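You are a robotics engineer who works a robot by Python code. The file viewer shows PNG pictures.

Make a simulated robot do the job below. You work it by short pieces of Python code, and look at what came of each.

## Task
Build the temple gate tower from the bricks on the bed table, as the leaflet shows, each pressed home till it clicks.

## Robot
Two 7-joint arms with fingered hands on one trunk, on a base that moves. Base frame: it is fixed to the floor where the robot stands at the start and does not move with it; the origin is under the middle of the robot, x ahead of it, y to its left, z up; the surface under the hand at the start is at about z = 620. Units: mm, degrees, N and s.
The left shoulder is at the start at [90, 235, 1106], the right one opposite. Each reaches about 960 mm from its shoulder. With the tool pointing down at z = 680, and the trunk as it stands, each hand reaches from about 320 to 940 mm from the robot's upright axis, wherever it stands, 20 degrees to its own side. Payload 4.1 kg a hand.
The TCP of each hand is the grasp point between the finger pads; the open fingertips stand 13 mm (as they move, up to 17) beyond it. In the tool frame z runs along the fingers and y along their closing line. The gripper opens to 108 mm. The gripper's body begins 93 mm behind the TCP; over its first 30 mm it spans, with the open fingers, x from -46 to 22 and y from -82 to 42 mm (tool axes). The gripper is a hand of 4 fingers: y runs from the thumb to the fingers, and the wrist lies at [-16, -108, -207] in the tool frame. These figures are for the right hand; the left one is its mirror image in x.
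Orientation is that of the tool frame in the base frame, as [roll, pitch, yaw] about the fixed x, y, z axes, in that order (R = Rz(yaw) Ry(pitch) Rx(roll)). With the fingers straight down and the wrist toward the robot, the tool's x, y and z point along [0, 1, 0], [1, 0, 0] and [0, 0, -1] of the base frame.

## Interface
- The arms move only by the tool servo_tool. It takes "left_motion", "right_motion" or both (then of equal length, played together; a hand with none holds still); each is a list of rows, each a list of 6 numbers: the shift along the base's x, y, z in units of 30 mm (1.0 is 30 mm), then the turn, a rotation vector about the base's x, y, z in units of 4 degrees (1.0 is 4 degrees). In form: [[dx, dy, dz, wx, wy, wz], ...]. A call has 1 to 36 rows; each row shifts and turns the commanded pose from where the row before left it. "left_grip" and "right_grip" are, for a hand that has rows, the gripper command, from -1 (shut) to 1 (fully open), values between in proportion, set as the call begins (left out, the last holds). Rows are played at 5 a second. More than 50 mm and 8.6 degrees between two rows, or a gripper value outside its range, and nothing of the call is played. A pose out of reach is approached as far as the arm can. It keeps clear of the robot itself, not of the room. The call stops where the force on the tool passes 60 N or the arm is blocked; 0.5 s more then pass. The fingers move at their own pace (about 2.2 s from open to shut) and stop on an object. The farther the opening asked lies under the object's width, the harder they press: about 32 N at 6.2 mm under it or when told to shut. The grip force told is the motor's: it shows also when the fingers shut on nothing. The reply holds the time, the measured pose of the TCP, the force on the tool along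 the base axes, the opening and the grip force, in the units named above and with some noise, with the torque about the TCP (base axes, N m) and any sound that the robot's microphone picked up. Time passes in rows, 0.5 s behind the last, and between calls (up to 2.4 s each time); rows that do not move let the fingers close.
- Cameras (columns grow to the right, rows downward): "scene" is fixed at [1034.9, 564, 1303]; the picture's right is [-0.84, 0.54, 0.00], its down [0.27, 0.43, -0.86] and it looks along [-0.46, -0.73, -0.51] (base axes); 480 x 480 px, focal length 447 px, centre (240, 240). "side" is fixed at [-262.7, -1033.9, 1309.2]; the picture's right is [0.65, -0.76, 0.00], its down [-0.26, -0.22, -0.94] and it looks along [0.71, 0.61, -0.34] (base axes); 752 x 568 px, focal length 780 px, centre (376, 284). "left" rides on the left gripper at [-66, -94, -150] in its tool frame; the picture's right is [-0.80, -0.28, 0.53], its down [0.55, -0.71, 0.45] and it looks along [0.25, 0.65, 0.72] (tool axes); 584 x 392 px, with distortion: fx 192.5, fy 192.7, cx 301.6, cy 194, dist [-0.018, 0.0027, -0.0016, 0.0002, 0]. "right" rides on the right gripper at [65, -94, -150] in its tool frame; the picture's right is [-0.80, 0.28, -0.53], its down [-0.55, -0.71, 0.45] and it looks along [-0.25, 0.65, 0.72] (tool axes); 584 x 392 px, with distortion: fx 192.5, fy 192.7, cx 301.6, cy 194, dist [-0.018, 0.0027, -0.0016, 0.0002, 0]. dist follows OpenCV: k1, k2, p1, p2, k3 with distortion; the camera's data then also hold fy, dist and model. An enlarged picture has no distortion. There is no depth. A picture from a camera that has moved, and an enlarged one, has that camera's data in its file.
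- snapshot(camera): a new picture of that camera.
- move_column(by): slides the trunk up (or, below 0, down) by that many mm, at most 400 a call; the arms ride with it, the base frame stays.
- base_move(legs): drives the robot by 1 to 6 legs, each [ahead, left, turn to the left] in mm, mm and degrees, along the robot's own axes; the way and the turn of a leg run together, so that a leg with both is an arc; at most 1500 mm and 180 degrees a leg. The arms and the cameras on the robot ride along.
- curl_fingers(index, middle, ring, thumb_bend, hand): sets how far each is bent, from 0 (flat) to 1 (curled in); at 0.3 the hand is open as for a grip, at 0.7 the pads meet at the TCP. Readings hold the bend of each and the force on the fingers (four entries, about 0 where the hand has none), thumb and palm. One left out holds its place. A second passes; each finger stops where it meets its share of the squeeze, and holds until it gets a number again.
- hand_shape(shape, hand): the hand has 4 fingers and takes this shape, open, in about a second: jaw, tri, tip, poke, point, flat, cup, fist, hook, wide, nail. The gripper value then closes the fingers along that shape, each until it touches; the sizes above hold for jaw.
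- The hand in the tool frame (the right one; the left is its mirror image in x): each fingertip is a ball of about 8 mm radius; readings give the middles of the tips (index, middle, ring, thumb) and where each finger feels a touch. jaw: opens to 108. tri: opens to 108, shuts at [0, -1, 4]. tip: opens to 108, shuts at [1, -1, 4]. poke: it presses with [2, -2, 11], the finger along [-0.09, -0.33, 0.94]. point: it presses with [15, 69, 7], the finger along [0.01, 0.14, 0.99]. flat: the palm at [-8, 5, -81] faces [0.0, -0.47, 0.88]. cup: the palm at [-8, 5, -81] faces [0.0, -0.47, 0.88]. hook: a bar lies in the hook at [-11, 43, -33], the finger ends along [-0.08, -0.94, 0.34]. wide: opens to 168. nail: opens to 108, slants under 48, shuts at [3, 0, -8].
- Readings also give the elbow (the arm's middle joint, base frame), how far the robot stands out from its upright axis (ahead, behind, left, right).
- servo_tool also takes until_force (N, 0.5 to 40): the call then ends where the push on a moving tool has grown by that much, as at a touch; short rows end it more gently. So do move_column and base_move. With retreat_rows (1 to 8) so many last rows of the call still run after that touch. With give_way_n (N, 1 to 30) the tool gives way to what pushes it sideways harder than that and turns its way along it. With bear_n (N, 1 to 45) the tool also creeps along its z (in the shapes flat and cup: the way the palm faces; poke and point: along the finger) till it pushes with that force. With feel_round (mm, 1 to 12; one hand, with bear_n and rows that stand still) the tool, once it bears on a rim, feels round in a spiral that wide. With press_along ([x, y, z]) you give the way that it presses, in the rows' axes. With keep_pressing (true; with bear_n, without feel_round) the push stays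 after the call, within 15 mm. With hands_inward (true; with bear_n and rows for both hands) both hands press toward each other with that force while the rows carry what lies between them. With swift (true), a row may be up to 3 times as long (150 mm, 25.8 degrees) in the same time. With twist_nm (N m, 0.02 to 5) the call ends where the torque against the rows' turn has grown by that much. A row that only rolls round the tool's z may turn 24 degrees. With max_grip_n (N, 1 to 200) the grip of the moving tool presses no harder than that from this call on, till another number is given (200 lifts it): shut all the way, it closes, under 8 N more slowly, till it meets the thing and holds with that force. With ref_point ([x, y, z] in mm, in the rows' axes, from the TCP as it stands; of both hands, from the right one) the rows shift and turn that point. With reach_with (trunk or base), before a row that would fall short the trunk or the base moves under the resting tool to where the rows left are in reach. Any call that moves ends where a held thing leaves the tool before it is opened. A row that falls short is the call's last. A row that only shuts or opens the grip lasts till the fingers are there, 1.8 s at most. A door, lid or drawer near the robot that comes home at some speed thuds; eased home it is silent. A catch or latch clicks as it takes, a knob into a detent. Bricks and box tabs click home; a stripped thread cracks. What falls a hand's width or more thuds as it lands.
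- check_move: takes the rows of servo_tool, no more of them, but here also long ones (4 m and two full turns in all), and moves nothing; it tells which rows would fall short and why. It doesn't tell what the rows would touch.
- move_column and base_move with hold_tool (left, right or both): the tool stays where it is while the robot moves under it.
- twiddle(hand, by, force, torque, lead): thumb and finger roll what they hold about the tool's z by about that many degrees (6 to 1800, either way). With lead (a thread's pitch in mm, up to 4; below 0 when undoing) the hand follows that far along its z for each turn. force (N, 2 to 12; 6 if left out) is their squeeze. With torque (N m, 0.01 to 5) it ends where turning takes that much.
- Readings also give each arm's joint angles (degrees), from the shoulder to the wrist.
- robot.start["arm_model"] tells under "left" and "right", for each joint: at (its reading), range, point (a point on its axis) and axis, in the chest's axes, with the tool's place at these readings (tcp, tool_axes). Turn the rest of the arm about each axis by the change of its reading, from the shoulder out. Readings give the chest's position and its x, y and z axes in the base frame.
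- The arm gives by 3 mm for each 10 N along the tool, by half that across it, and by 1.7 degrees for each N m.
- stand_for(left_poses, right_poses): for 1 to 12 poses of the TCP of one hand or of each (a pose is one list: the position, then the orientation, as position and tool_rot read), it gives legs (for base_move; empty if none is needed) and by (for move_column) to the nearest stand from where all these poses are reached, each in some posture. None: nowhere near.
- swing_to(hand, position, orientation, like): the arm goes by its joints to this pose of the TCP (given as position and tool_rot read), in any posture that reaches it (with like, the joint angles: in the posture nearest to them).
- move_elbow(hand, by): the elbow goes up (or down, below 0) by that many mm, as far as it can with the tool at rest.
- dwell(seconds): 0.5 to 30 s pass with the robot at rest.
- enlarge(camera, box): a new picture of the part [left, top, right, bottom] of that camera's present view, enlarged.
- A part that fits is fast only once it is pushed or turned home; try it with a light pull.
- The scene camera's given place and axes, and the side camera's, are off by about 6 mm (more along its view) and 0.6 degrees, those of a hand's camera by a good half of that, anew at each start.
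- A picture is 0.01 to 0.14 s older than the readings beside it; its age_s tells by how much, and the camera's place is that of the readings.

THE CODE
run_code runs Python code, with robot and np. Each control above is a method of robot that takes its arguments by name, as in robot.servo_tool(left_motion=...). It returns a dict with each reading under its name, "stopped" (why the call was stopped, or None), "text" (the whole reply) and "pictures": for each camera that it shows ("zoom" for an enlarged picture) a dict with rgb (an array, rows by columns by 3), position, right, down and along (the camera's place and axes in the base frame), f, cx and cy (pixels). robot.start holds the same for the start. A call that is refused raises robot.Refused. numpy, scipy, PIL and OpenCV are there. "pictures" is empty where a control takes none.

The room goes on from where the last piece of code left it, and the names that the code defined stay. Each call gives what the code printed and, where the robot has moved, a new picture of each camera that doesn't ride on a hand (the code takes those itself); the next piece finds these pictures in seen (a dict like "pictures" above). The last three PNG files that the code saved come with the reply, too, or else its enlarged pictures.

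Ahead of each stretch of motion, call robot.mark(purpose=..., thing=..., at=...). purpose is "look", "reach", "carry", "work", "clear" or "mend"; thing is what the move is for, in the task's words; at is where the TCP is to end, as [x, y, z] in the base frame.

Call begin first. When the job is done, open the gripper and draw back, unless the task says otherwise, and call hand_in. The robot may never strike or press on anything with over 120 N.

Request:
begin()

```text
The code runs in /workdir/runs/start0.
t: 0.0
left_position: [597.9, 180.2, 994.5]
left_tool_rot: [-180.0, -0.1, 90.0]
left_ft_force: [-0.3, 0.1, 0.1]
left_moment: [0.0, -0.04, -0.01]
left_finger_gap: 107.9
left_grip_force: 0.0
left_shape: jaw
left_bend: [0.3, 0.3, 0.3, 0.3]
left_finger forces: [0.0, 0.0, 0.1, 0.0, 0.0, 0.0]
left_fingertips: [[-8.9, 61.2, 4.1], [9.6, 61.9, 3.6], [27.8, 62.0, -0.4], [7.7, -60.2, 1.5]]
left_joint angles: [66.4, 60.1, -47.0, 131.5, 58.9, -97.4, 76.9]
left_elbow: [368.6, 498.9, 1081.0]
right_position: [598.5, -308.7, 1079.0]
right_tool_rot: [-179.9, 0.0, 90.0]
right_ft_force: [0.1, 0.5, -0.1]
right_moment: [0.02, 0.03, 0.01]
right_finger_gap: 107.5
right_grip_force: 0.1
right_shape: jaw
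right_bend: [0.3, 0.3, 0.3, 0.3]
right_finger forces: [0.0, 0.0, 0.1, 0.0, 0.0, 0.1]
right_fingertips: [[8.4, 60.6, 4.6], [-9.9, 61.8, 4.1], [-28.3, 61.4, -0.1], [-7.6, -60.8, 2.3]]
right_joint angles: [64.2, 73.1, -25.0, 102.8, -106.5, 94.9, -142.8]
right_elbow: [304.6, -550.4, 1126.6]
trunk travel left (down, up): [-600.0, 340.0]
robot x, y, heading: [-2.1, 0.8, 0.2]
stands out: [681.0, 289.0, 573.0, 635.0]
chest position: [5.0, -0.6, 1093.1]
chest axes: [[1.0, 0.0, -0.004], [0.0, 1.0, 0.0005], [0.004, -0.0005, 1.0]]
at 0 s; pictures: scene, side
```

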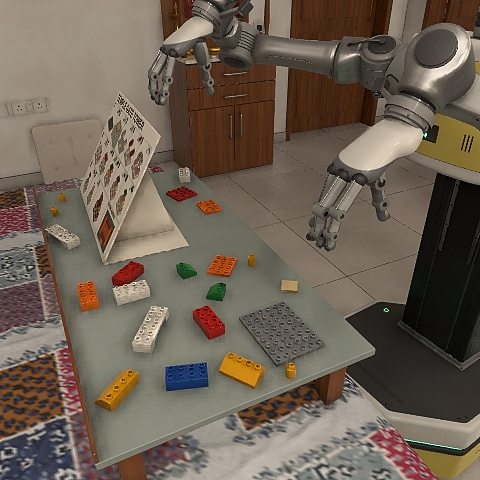

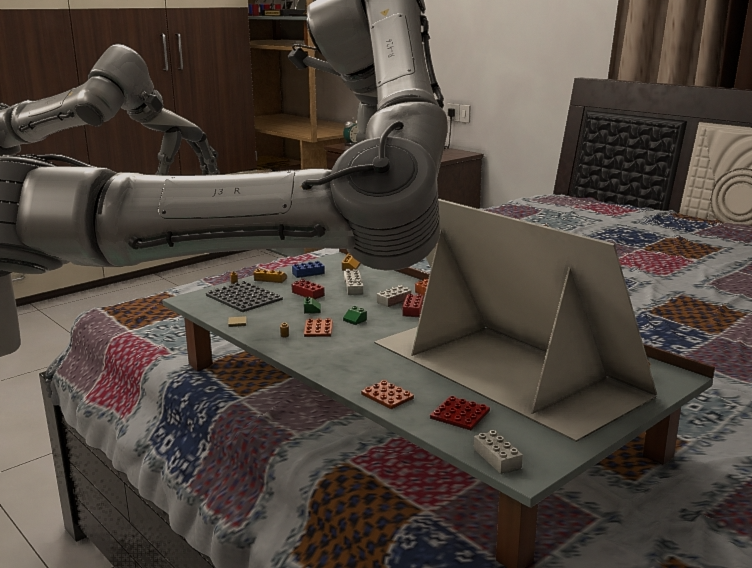

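```python
from PIL import Image
import cv2, os
print(robot.start.keys())
def sv(p,name,scale=1):
    im=Image.fromarray(p['rgb'].astype('uint8'))
    if scale!=1: im=im.resize((int(im.width*scale),int(im.height*scale)),Image.LANCZOS)
    im.save(name)
r=robot.enlarge(camera='scene',box=[60,80,200,270]); print(r['text']); 
z=r['pictures']['zoom']; print({k:(v if k!='rgb' else v.shape) for k,v in z.items()})
sv(z,'z1.png')
r=robot.snapshot(camera='left'); L0=r['pictures']['left']; sv(L0,'l.png',2)
print({k:(v if k!='rgb' else v.shape) for k,v in L0.items()})
r=robot.snapshot(camera='right'); R0=r['pictures']['right']; sv(R0,'r.png',2)
print({k:(v if k!='rgb' else v.shape) for k,v in R0.items()})
```

```text
dict_keys(['stopped', 'text', 't', 'left_position', 'left_tool_rot', 'left_ft_force', 'left_moment', 'left_finger_gap', 'left_grip_force', 'left_shape', 'left_bend', 'left_finger forces', 'left_fingertips', 'left_joint angles', 'left_elbow', 'right_position', 'right_tool_rot', 'right_ft_force', 'right_moment', 'right_finger_gap', 'right_grip_force', 'right_shape', 'right_bend', 'right_finger forces', 'right_fingertips', 'right_joint angles', 'right_elbow', 'trunk travel left (down, up)', 'robot x, y, heading', 'stands out', 'chest position', 'chest axes', 'pictures', 'arm_model'])
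2.53 times; it has an f, cx and cy of its own
{'position': array([1034.9,  564. , 1303. ]), 'right': array([-0.8422,  0.5392,  0.    ]), 'down': array([ 0.2731,  0.4266, -0.8622]), 'along': array([-0.4649, -0.7262, -0.5065]), 'f': 1128.5, 'cx': 517.9, 'cy': 404.2, 'age_s': 0.091, 'rgb': (480, 480, 3)}
{'position': array([ 504.3,  116.6, 1145.8]), 'right': array([-0.2849, -0.7977, -0.5315]), 'down': array([-0.7063,  0.5496, -0.4463]), 'along': array([ 0.6482,  0.2483, -0.7199]), 'f': 192.5, 'cx': 301.6, 'cy': 194.0, 'fy': 192.7, 'dist': array([-0.018 ,  0.0027, -0.0016,  0.0002,  0.    ]), 'model': 'radial', 'age_s': 0.1, 'rgb': (392, 584, 3)}
{'position': array([ 505.3, -243.3, 1230.1]), 'right': array([ 0.2843, -0.7981,  0.5311]), 'down': array([-0.7063, -0.549 , -0.447 ]), 'along': array([ 0.6484, -0.2481, -0.7198]), 'f': 192.5, 'cx': 301.6, 'cy': 194.0, 'fy': 192.7, 'dist': array([-0.018 ,  0.0027, -0.0016,  0.0002,  0.    ]), 'model': 'radial', 'age_s': 0.107, 'rgb': (392, 584, 3)}
at 0 s; pictures: z1.png, l.png, r.png
```

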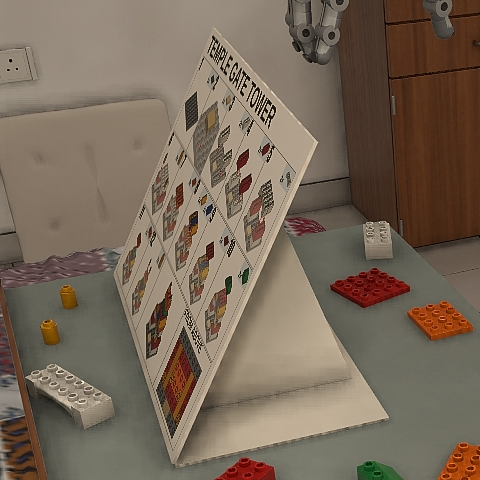

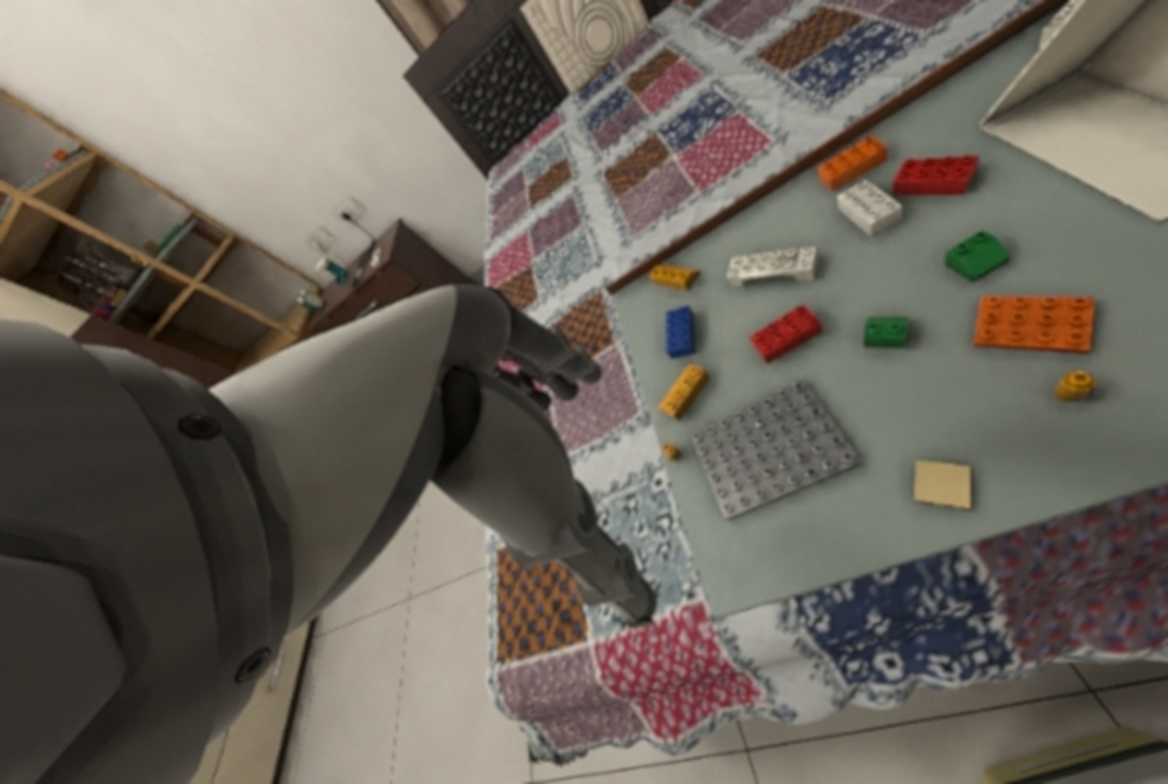

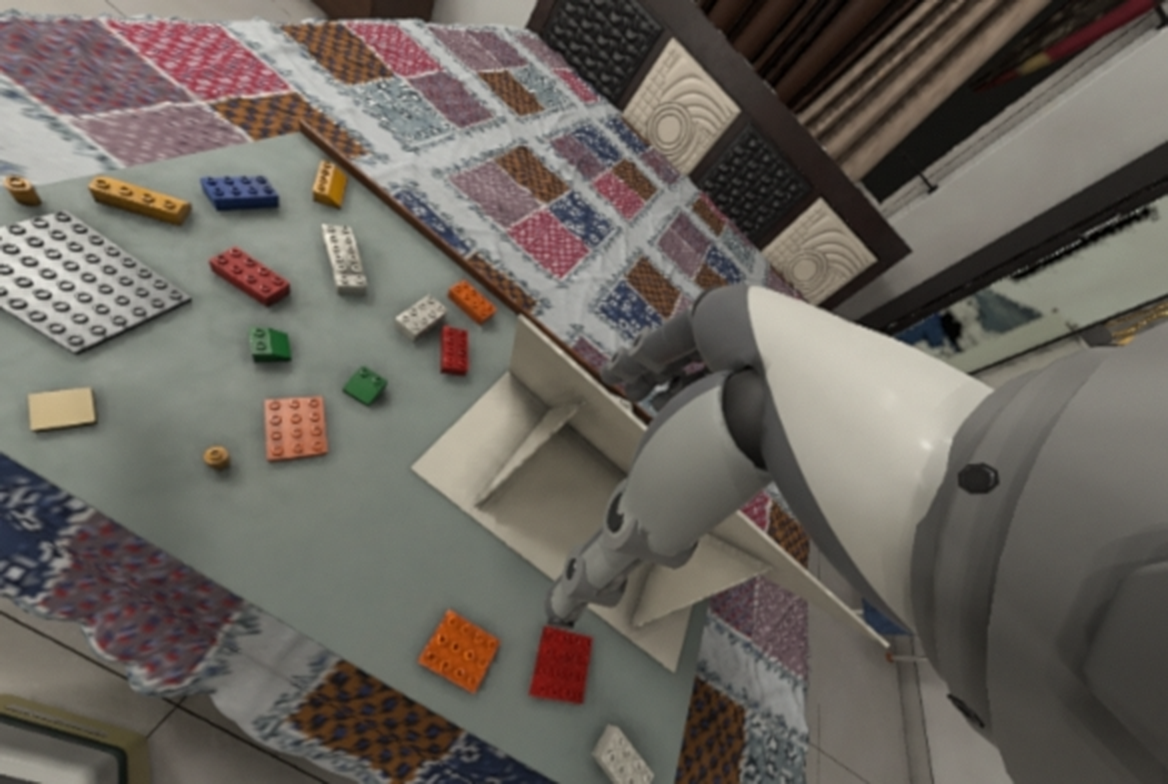

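```python
def mosaic(cam,box,step=80,reps=1,S=6):
    # returns picture in the frame of the camera's normal view scaled by S
    base=robot.snapshot(camera=cam)['pictures'][cam]
    x0,y0,x1,y1=box
    W=int((x1-x0)*S);H=int((y1-y0)*S)
    acc=np.zeros((H,W,3));wt=np.zeros((H,W,1))
    h,w=base['rgb'].shape[:2]
    bw,bh=w/6,h/6
    xs=np.linspace(x0,max(x0,x1-bw),max(1,int(np.ceil((x1-x0)/(bw*0.92)))))
    ys=np.linspace(y0,max(y0,y1-bh),max(1,int(np.ceil((y1-y0)/(bh*0.92)))))
    for xx in xs:
        for yy in ys:
          for k in range(reps):
            z=robot.enlarge(camera=cam,box=[xx,yy,xx+bw,yy+bh])['pictures']['zoom']
            s=z['f']/base['f']
            # mosaic px u -> base px -> zoom px
            a=s/S
            M=np.array([[a,0,z['cx']+s*(x0-base['cx'])],[0,a,z['cy']+s*(y0-base['cy'])]])
            im=cv2.warpAffine(z['rgb'].astype('float32'),M,(W,H),flags=cv2.INTER_CUBIC|cv2.WARP_INVERSE_MAP)
            m=np.zeros(z['rgb'].shape[:2],'float32');m[3:-3,3:-3]=1
            m=cv2.warpAffine(m,M,(W,H),flags=cv2.INTER_NEAREST|cv2.WARP_INVERSE_MAP)[...,None]
            acc+=im*m;wt+=m
    out=dict(base);out['rgb']=np.clip(acc/np.maximum(wt,1e-6),0,255);out['f']=base['f']*S
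    out['cx']=(base['cx']-x0)*S;out['cy']=(base['cy']-y0)*S
    return out
import time
t=time.time()
LF=mosaic('scene',[70,80,170,275],reps=4)
print(time.time()-t)
sv(LF,'lf.png')
```

```text
11.956297636032104
at 0 s; pictures: lf.png
```

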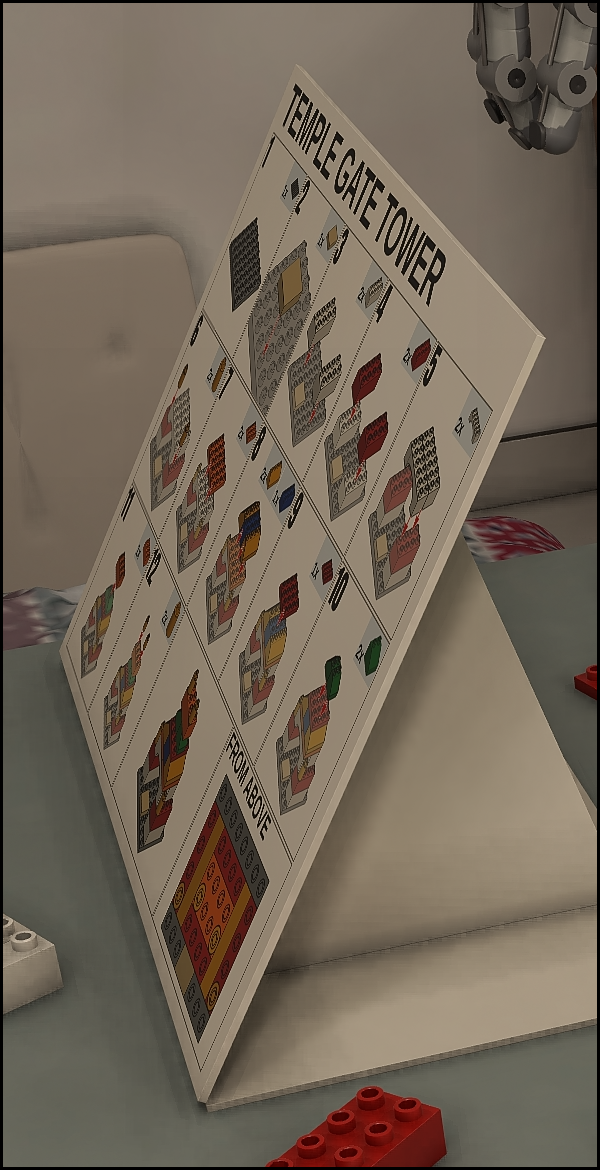

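```python
src=np.float32([[297,66],[540,338],[201,1101],[61,651]])
def ray(p,u,v):
    x=(u-p['cx'])/p['f'];y=(v-p['cy'])/p.get('fy',p['f'])
    if 'dist' in p and p['dist'] is not None:
        K=np.array([[p['f'],0,p['cx']],[0,p.get('fy',p['f']),p['cy']],[0,0,1]])
        x,y=cv2.undistortPoints(np.array([[[u,v]]],float),K,np.array(p['dist']))[0,0]
    d=p['right']*x+p['down']*y+p['along'];return d/np.linalg.norm(d)
def hit(p,u,v,z):
    d=ray(p,u,v);return p['position']+d*(z-p['position'][2])/d[2]
print([hit(LF,*s,620) for s in src[2:]])
W,H=2400,1700
Hm=cv2.getPerspectiveTransform(src,np.float32([[0,0],[W,0],[W,H],[0,H]]))
rect=cv2.warpPerspective(LF['rgb'].astype('float32'),Hm,(W,H),flags=cv2.INTER_CUBIC)
rect=np.clip(rect*1.5,0,255).astype('uint8')
Image.fromarray(rect).resize((1600,1133),Image.LANCZOS).save('rect.png')
```

```text
[array([ 795.81580296, -510.91519953,  620.        ]), array([  707.67699427, -1060.57092128,   620.        ])]
at 0 s; pictures: rect.png
```

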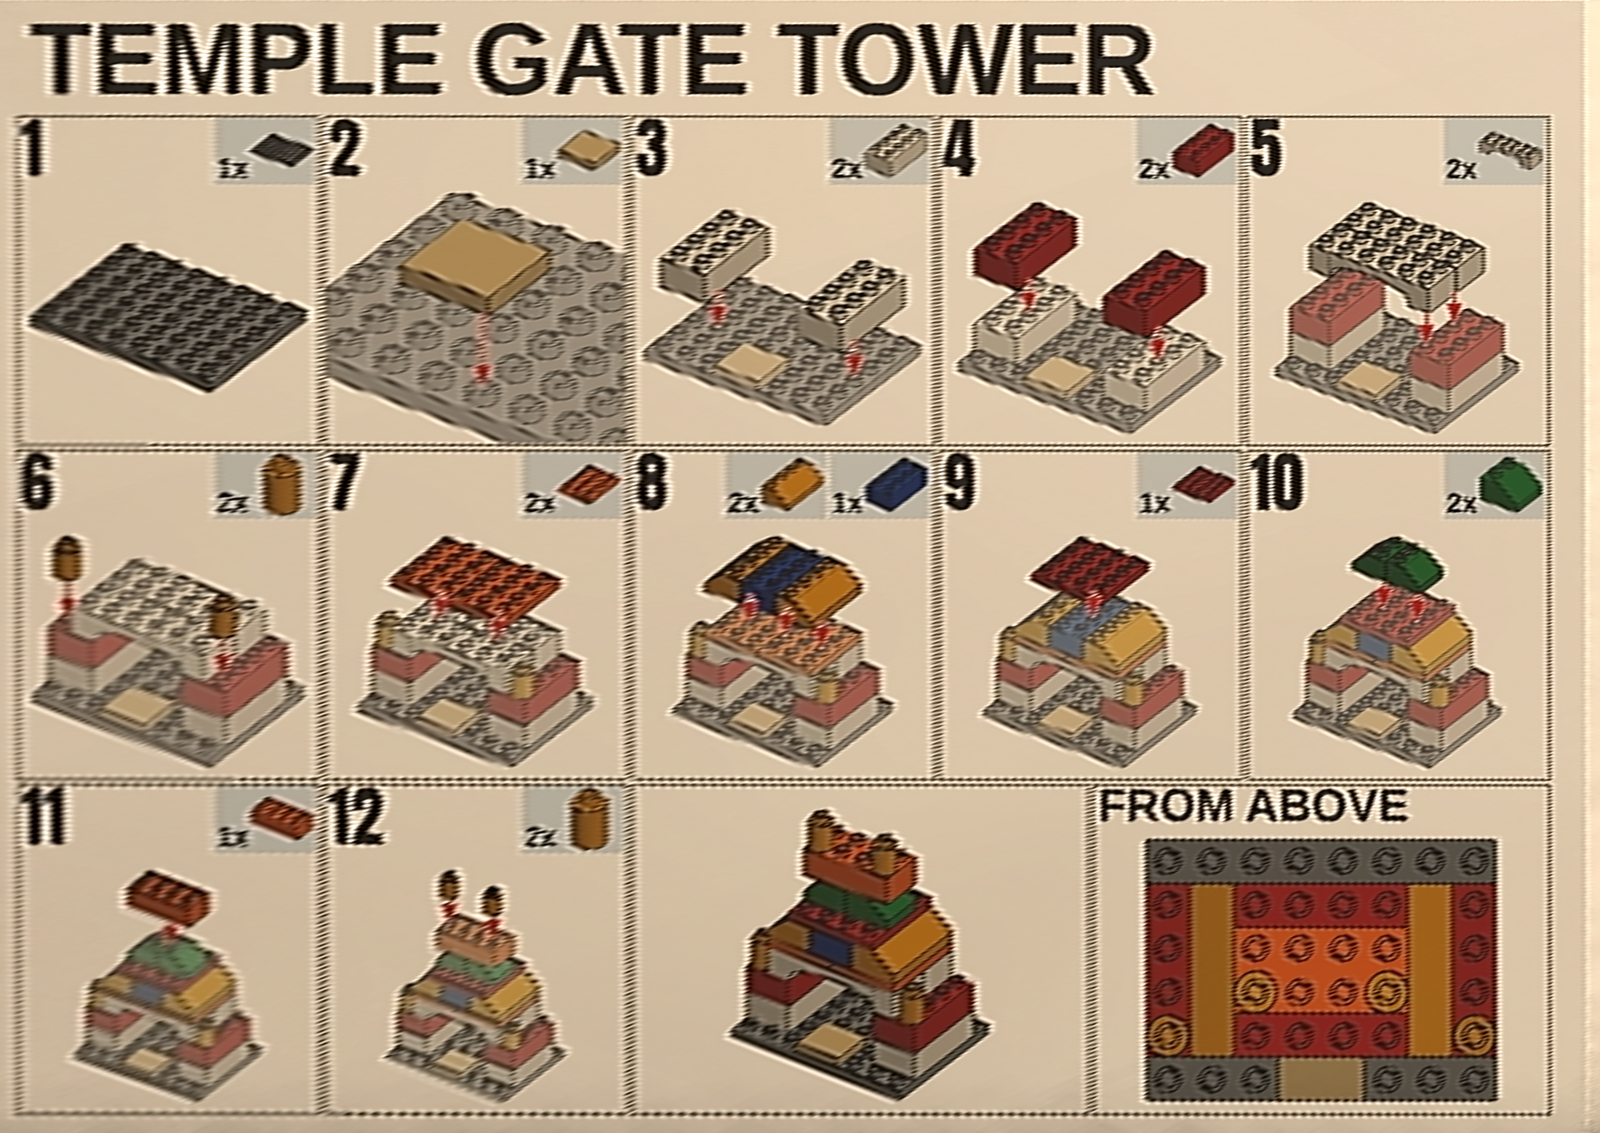

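```python
im=Image.fromarray(cv2.GaussianBlur(rect,(0,0),2))
im.crop((470,170,2350,680)).save('c1.png')
im.crop((0,670,2350,1180)).resize((2115,459)).save('c2.png')
im.crop((0,1170,2350,1690)).resize((2115,468)).save('c3.png')
```

```text
at 0 s; pictures: c1.png
```

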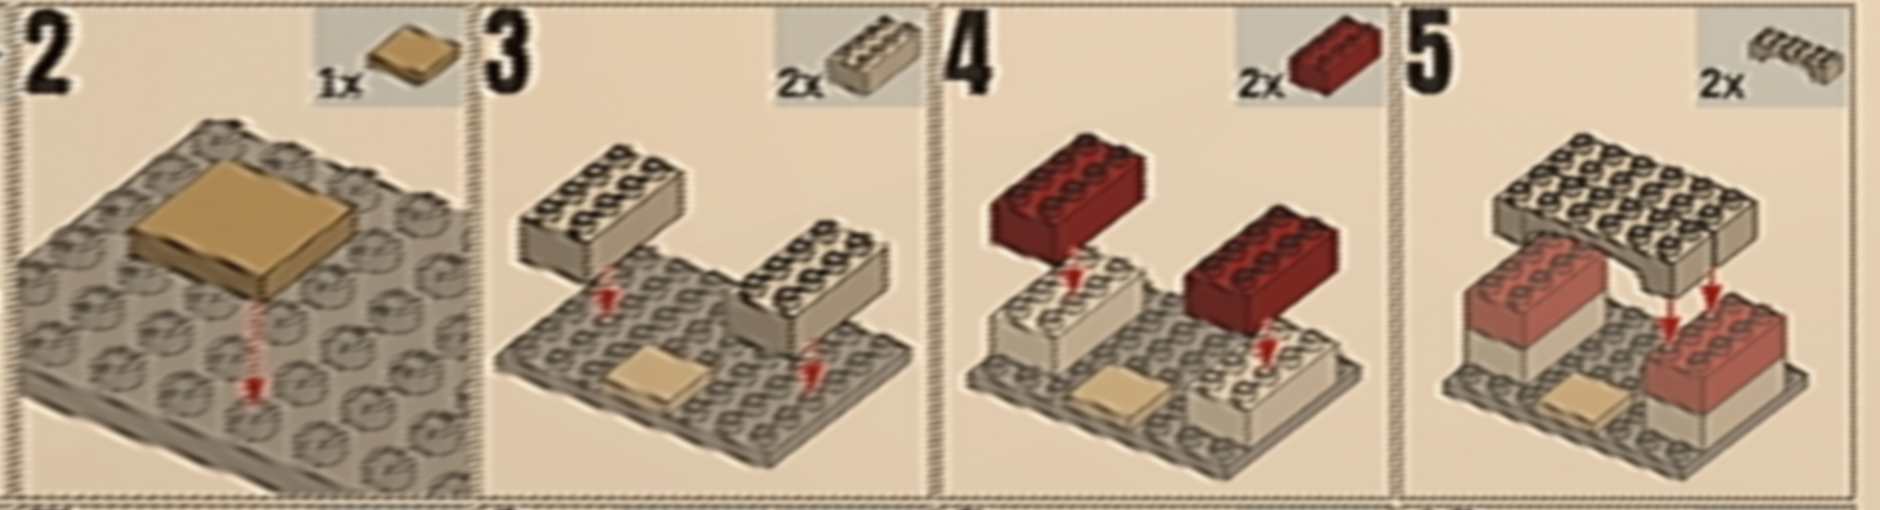

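```python
SC=mosaic('scene',[35,150,345,425],reps=2)
sv(SC,'sc.png')
SD=mosaic('side',[150,235,560,490],reps=2)
sv(SD,'sd.png',0.8)
```

```text
at 0 s; pictures: sc.png, sd.png
```

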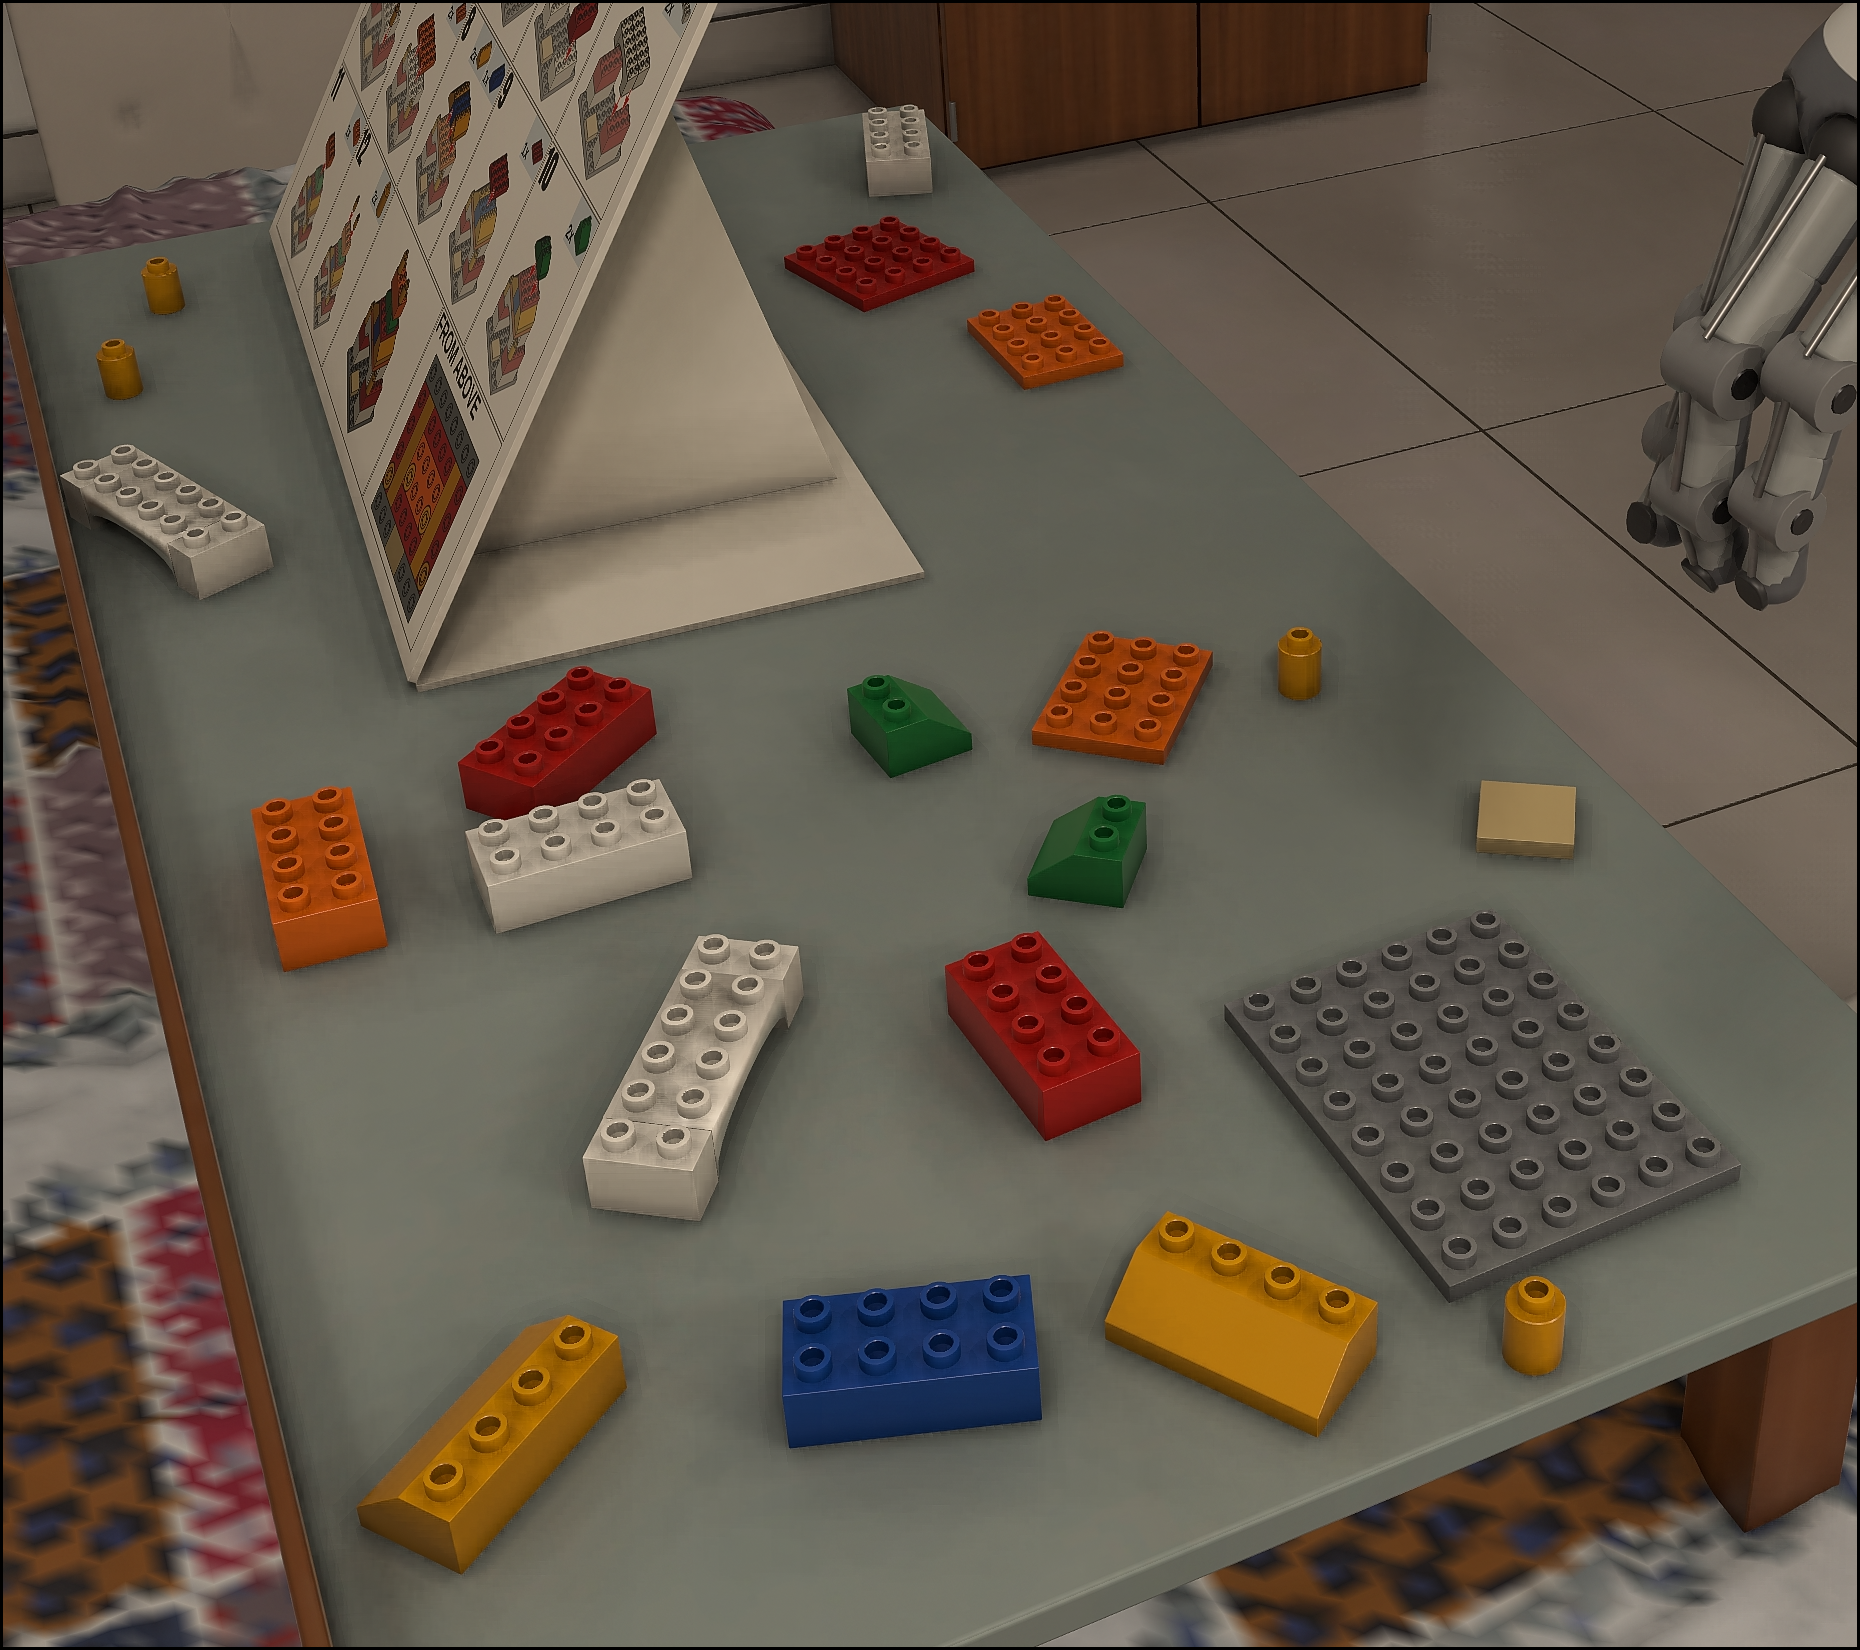

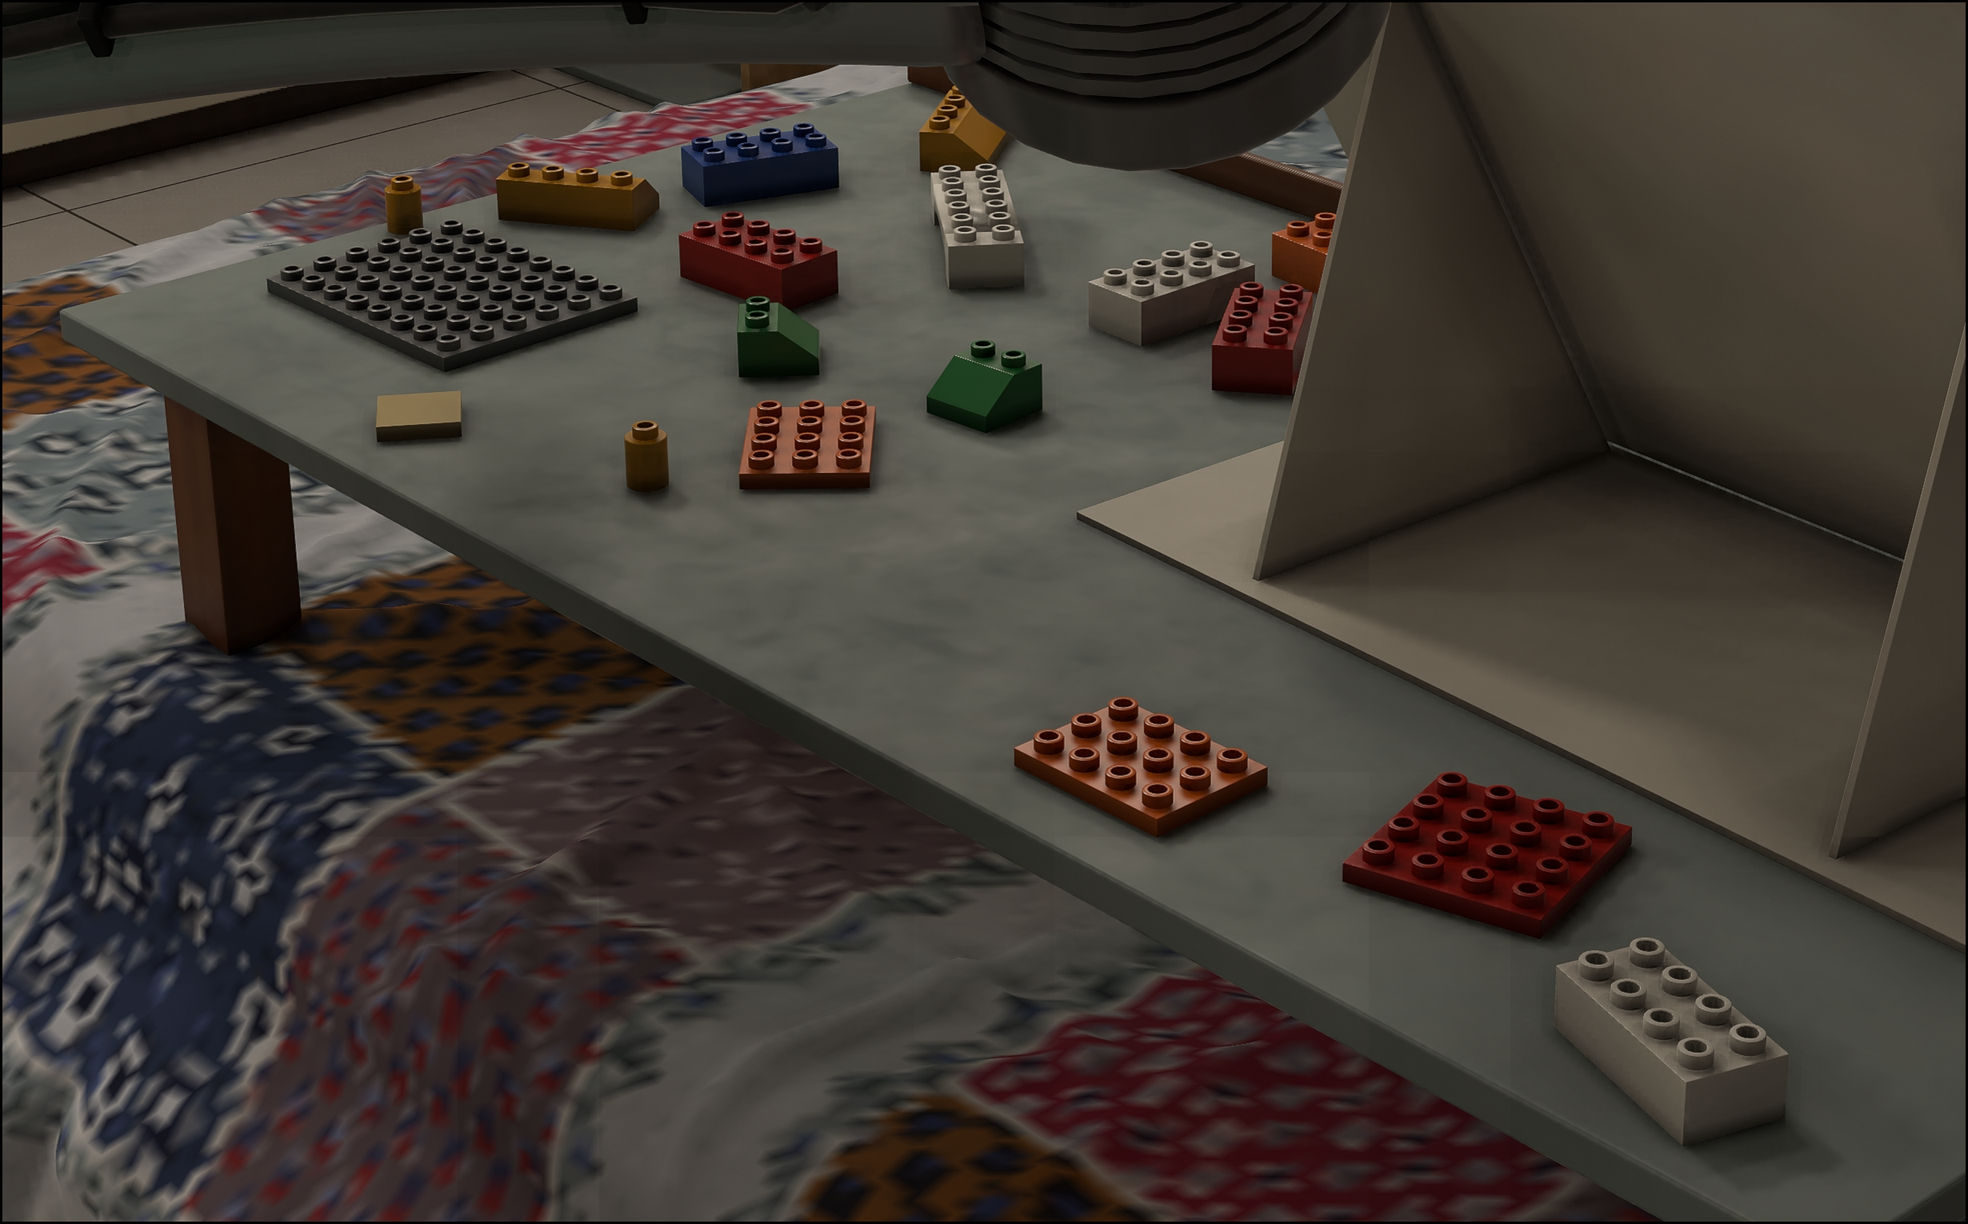

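View /workdir/runs/start0/c2.png

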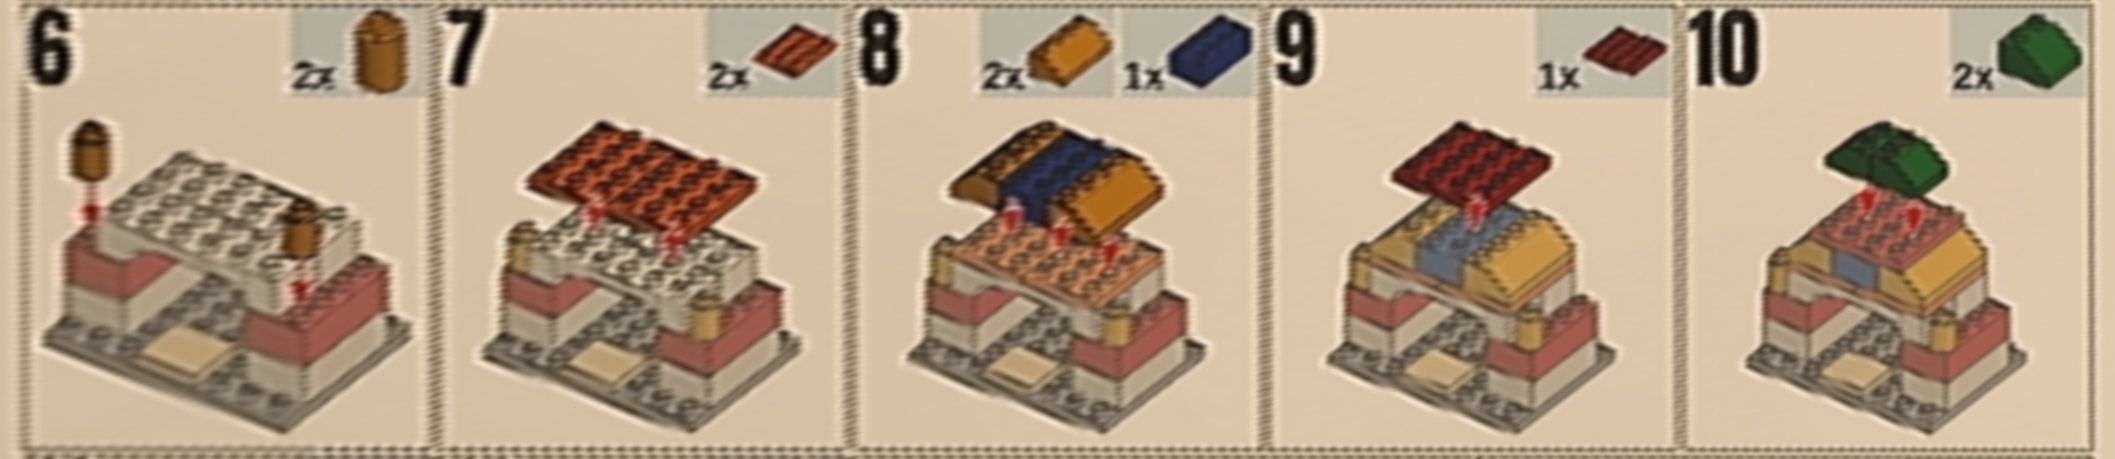

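View /workdir/runs/start0/c3.png

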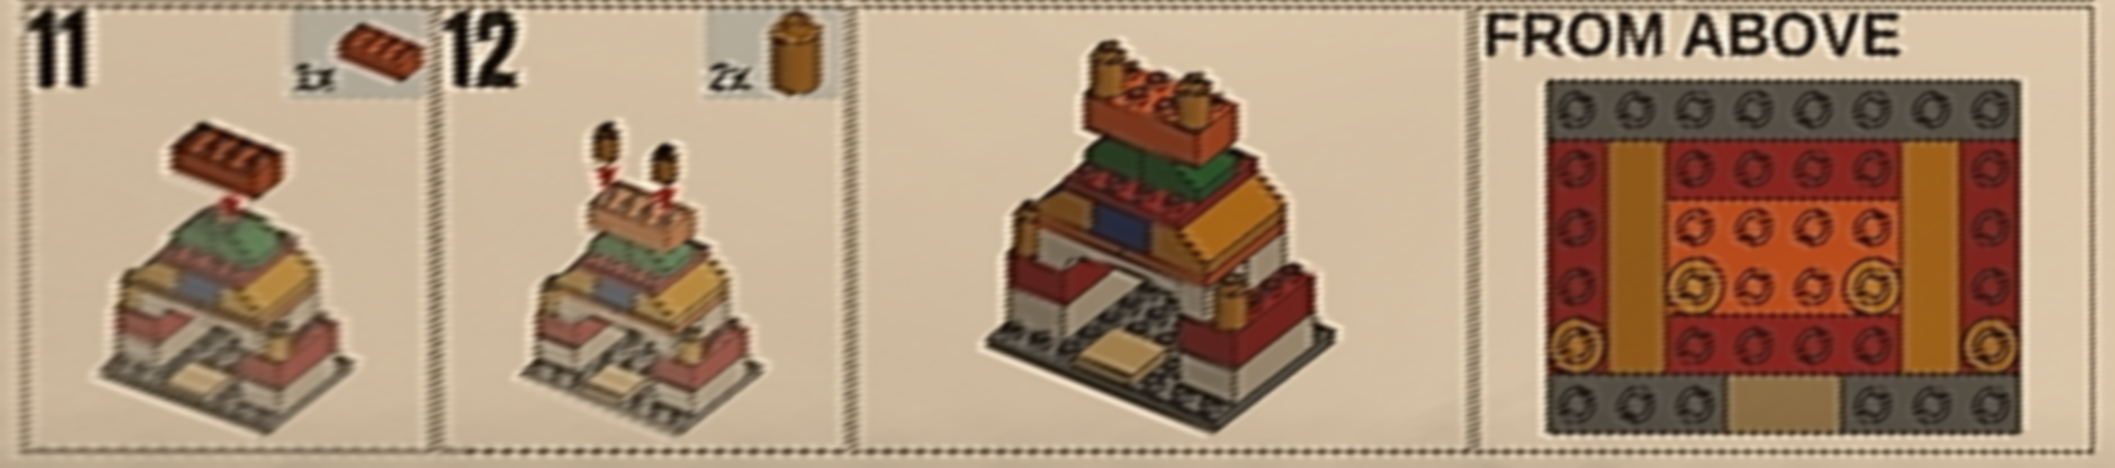

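```python
def tri(obs):
    A=np.zeros((3,3));b=np.zeros(3)
    for p,u,v in obs:
        d=ray(p,u,v);M=np.eye(3)-np.outer(d,d);A+=M;b+=M@p['position']
    X=np.linalg.solve(A,b)
    return X,[np.linalg.norm(np.cross(X-p['position'],ray(p,u,v))) for p,u,v in obs]
np.set_printoptions(precision=2,suppress=True,linewidth=160)
prs=[((1485,917),(449,340)),((1258,1000),(610,290)),((1459,1247),(451,226)),((1703,1146),(291,271)),((1535,1286),(402,181)),((1299,633),(645,426)),((877,110),(1747,1033)),((913,144),(1596,959)),((811,1308),(803,128))]
P=[]
for a,b in prs:
    X,e=tri([(SC,*a),(SD,b[0]/.8,b[1]/.8)]);P.append(X);print(X,np.array(e))
print(np.linalg.norm(P[0]-P[1])/5,np.linalg.norm(P[1]-P[2])/7)
r=robot.enlarge(camera='left',box=[330,175,440,265]);z=r['pictures']['zoom'];print(r['text']);print({k:(v if k!='rgb' else v.shape) for k,v in z.items()});sv(z,'a.png',1.5)
r=robot.enlarge(camera='right',box=[0,90,110,180]);z=r['pictures']['zoom'];print(r['text']);print({k:(v if k!='rgb' else v.shape) for k,v in z.items()});sv(z,'b.png',1.5)
print(robot.start['arm_model'])
```

```text
[605.9   44.14 771.91] [0.53 0.53]
[686.96  38.96 771.07] [1.49 1.49]
[696.72 151.39 769.29] [0.22 0.22]
[616.1  157.63 770.11] [0.46 0.46]
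[696.86 183.08 782.35] [0.05 0.05]
[ 574.45 -105.08  787.04] [2.33 2.33]
[ 483.57 -621.53  793.37] [7.21 7.21]
[ 488.3  -572.06  793.13] [6.77 6.77]
[857.69  95.38 786.38] [3.72 3.72]
16.246161649243025 16.122925451990955
4.30 times; it has an f, cx and cy of its own
{'position': array([ 504.3,  116.6, 1145.8]), 'right': array([-0.28, -0.8 , -0.53]), 'down': array([-0.71,  0.55, -0.45]), 'along': array([ 0.65,  0.25, -0.72]), 'f': 828.5, 'cx': -70.7, 'cy': 81.5, 'age_s': 0.1, 'rgb': (391, 584, 3)}
4.24 times; it has an f, cx and cy of its own
{'position': array([ 505.3, -243.3, 1230.1]), 'right': array([ 0.28, -0.8 ,  0.53]), 'down': array([-0.71, -0.55, -0.45]), 'along': array([ 0.65, -0.25, -0.72]), 'f': 815.4, 'cx': 1327.9, 'cy': 449.1, 'age_s': 0.107, 'rgb': (391, 584, 3)}
{'left': {'at': [66.41, 60.08, -47.01, 131.53, 58.93, -97.41, 76.93], 'range': [[-66.0, 170.0], [-23.0, 147.0], [-147.0, 147.0], [2.0, 144.0], [-164.0, 164.0], [-115.0, 115.0], [-172.0, 172.0]], 'point': [[65.6, 166.2, 0.5], [85.5, 236.0, 13.0], [162.6, 320.6, 4.2], [365.6, 498.0, -8.4], [407.2, 400.0, 20.3], [480.1, 198.0, 112.5], [513.5, 197.9, 68.8]], 'axis': [[0.0012, -0.9555, -0.295], [0.3967, -0.2704, 0.8772], [-0.6717, -0.7369, 0.0766], [0.1365, -0.2248, -0.9648], [-0.0998, 0.9658, -0.2391], [-0.7738, -0.2265, -0.5916], [-0.6074, 0.0003, 0.7944]], 'slides': [False, False, False, False, False, False, False], 'tcp': [589.8, 181.7, -93.6], 'tool_axes': [[0.0, 1.0, -0.0004], [1.0, 0.0, 0.0071], [0.0071, -0.0004, -1.0]]}, 'right': {'at': [64.21, 73.13, -24.99, 102.79, -106.47, 94.92, -142.77], 'range': [[-66.0, 170.0], [-23.0, 147.0], [-147.0, 147.0], [2.0, 144.0], [-164.0, 164.0], [-115.0, 115.0], [-172.0, 172.0]], 'point': [[65.6, -165.1, 0.7], [85.1, -235.1, 12.5], [143.0, -334.2, 14.2], [300.5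, -552.3, 35.9], [382.0, -512.2, 98.4], [480.4, -324.9, 197.8], [513.8, -324.9, 154.1]], 'axis': [[-0.0012, -0.9552, 0.296], [-0.4316, -0.2665, -0.8618], [0.5043, -0.8634, 0.0145], [-0.4956, -0.2756, 0.8237], [0.578, 0.6032, 0.5496], [-0.4812, 0.7959, -0.3675], [0.6072, 0.0002, -0.7946]], 'slides': [False, False, False, False, False, False, False], 'tcp': [590.0, -308.7, -8.4], 'tool_axes': [[-0.0006, 1.0, -0.0002], [1.0, 0.0006, 0.0067], [0.0067, -0.0002, -1.0]]}}
at 0 s; pictures: a.png, b.png
```

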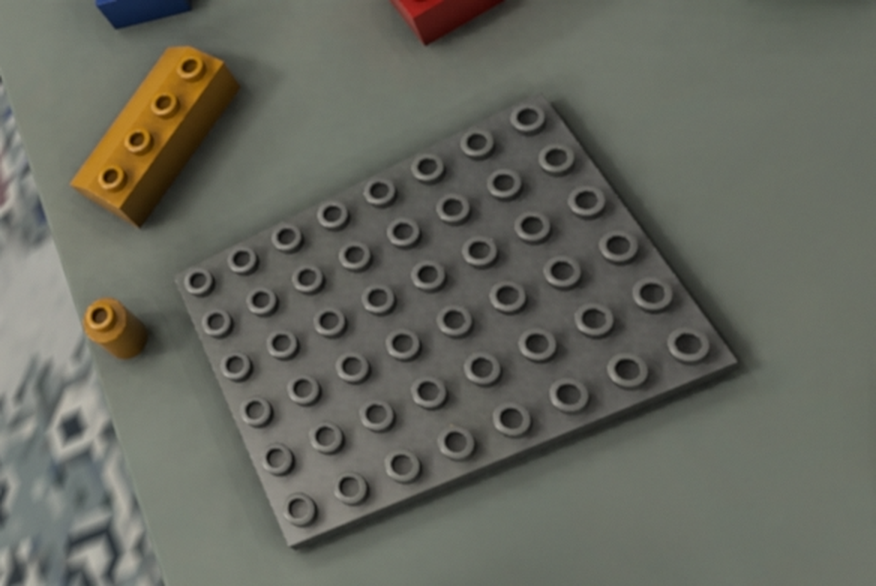

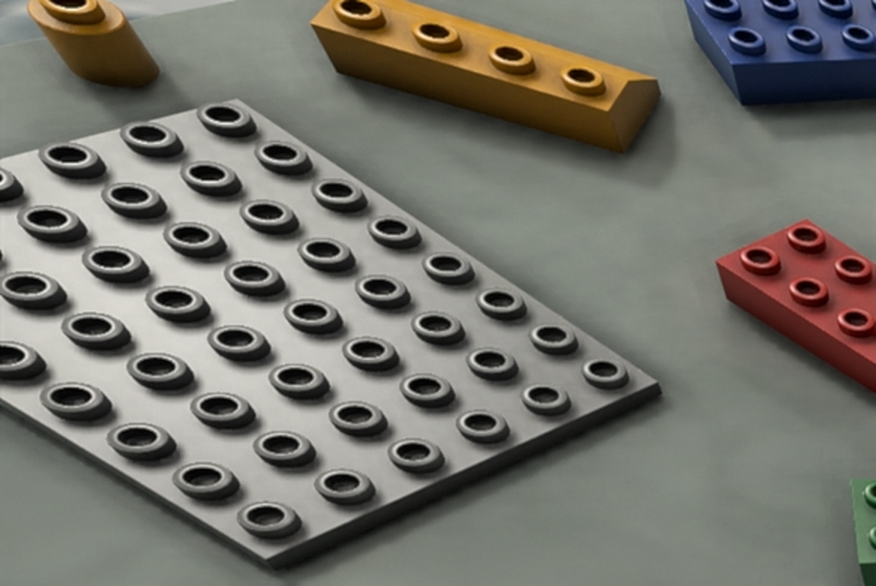

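```python
def proj(p,X):
    X=np.atleast_2d(X)-p['position']
    z=X@p['along'];x=X@p['right']/z;y=X@p['down']/z
    if p.get('dist') is not None:
        k1,k2,p1,p2,k3=p['dist'];r2=x*x+y*y;g=1+k1*r2+k2*r2*r2+k3*r2**3
        x,y=x*g+2*p1*x*y+p2*(r2+2*x*x),y*g+p1*(r2+2*y*y)+2*p2*x*y
    return np.stack([p['cx']+p['f']*x,p['cy']+p.get('fy',p['f'])*y],-1)
def mosaic(cam,box,reps=1,S=6,base=None):
    if base is None: base=robot.snapshot(camera=cam)['pictures'][cam]
    h,w=base['rgb'].shape[:2]
    x0,y0,x1,y1=box
    x0=max(0,x0);y0=max(0,y0);x1=min(w,x1);y1=min(h,y1)
    W=int((x1-x0)*S);H=int((y1-y0)*S)
    acc=np.zeros((H,W,3),'float32');wt=np.zeros((H,W,1),'float32')
    bw,bh=w/S,h/S
    def pos(a,b,s,m):
        if b-a<=s*0.97: return [min(max((a+b-s)/2,0),m-s)]
        return np.linspace(a,b-s,int(np.ceil((b-a-s)/(s*0.88)))+1) if b-a>s else [min(max((a+b-s)/2,0),m-s)]
    zs=[]
    for xx in pos(x0,x1,bw,w):
        for yy in pos(y0,y1,bh,h):
          for k in range(reps):
            z=robot.enlarge(camera=cam,box=[float(xx),float(yy),float(xx+bw),float(yy+bh)])['pictures']['zoom'];zs.append(z)
            s=z['f']/base['f'];a=s/S
            M=np.array([[a,0,z['cx']+s*(x0-base['cx'])],[0,a,z['cy']+s*(y0-base['cy'])]])
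            im=cv2.warpAffine(z['rgb'].astype('float32'),M,(W,H),flags=cv2.INTER_CUBIC|cv2.WARP_INVERSE_MAP)
            m=np.zeros(z['rgb'].shape[:2],'float32');m[3:-3,3:-3]=1
            m=cv2.warpAffine(m,M,(W,H),flags=cv2.INTER_NEAREST|cv2.WARP_INVERSE_MAP)[...,None]
            acc+=im*m;wt+=m
    out={k:np.mean([z[k] for z in zs],0) for k in ['position','right','down','along']}
    out['rgb']=np.clip(acc/np.maximum(wt,1e-6),0,255);out['f']=base['f']*S
    out['cx']=(base['cx']-x0)*S;out['cy']=(base['cy']-y0)*S;out['cam']=cam
    return out
HL=mosaic('left',[310,55,575,275]);sv(HL,'hl.png')
HR=mosaic('right',[0,65,340,392]);sv(HR,'hr.png')
```

```text
at 0 s; pictures: hl.png
```

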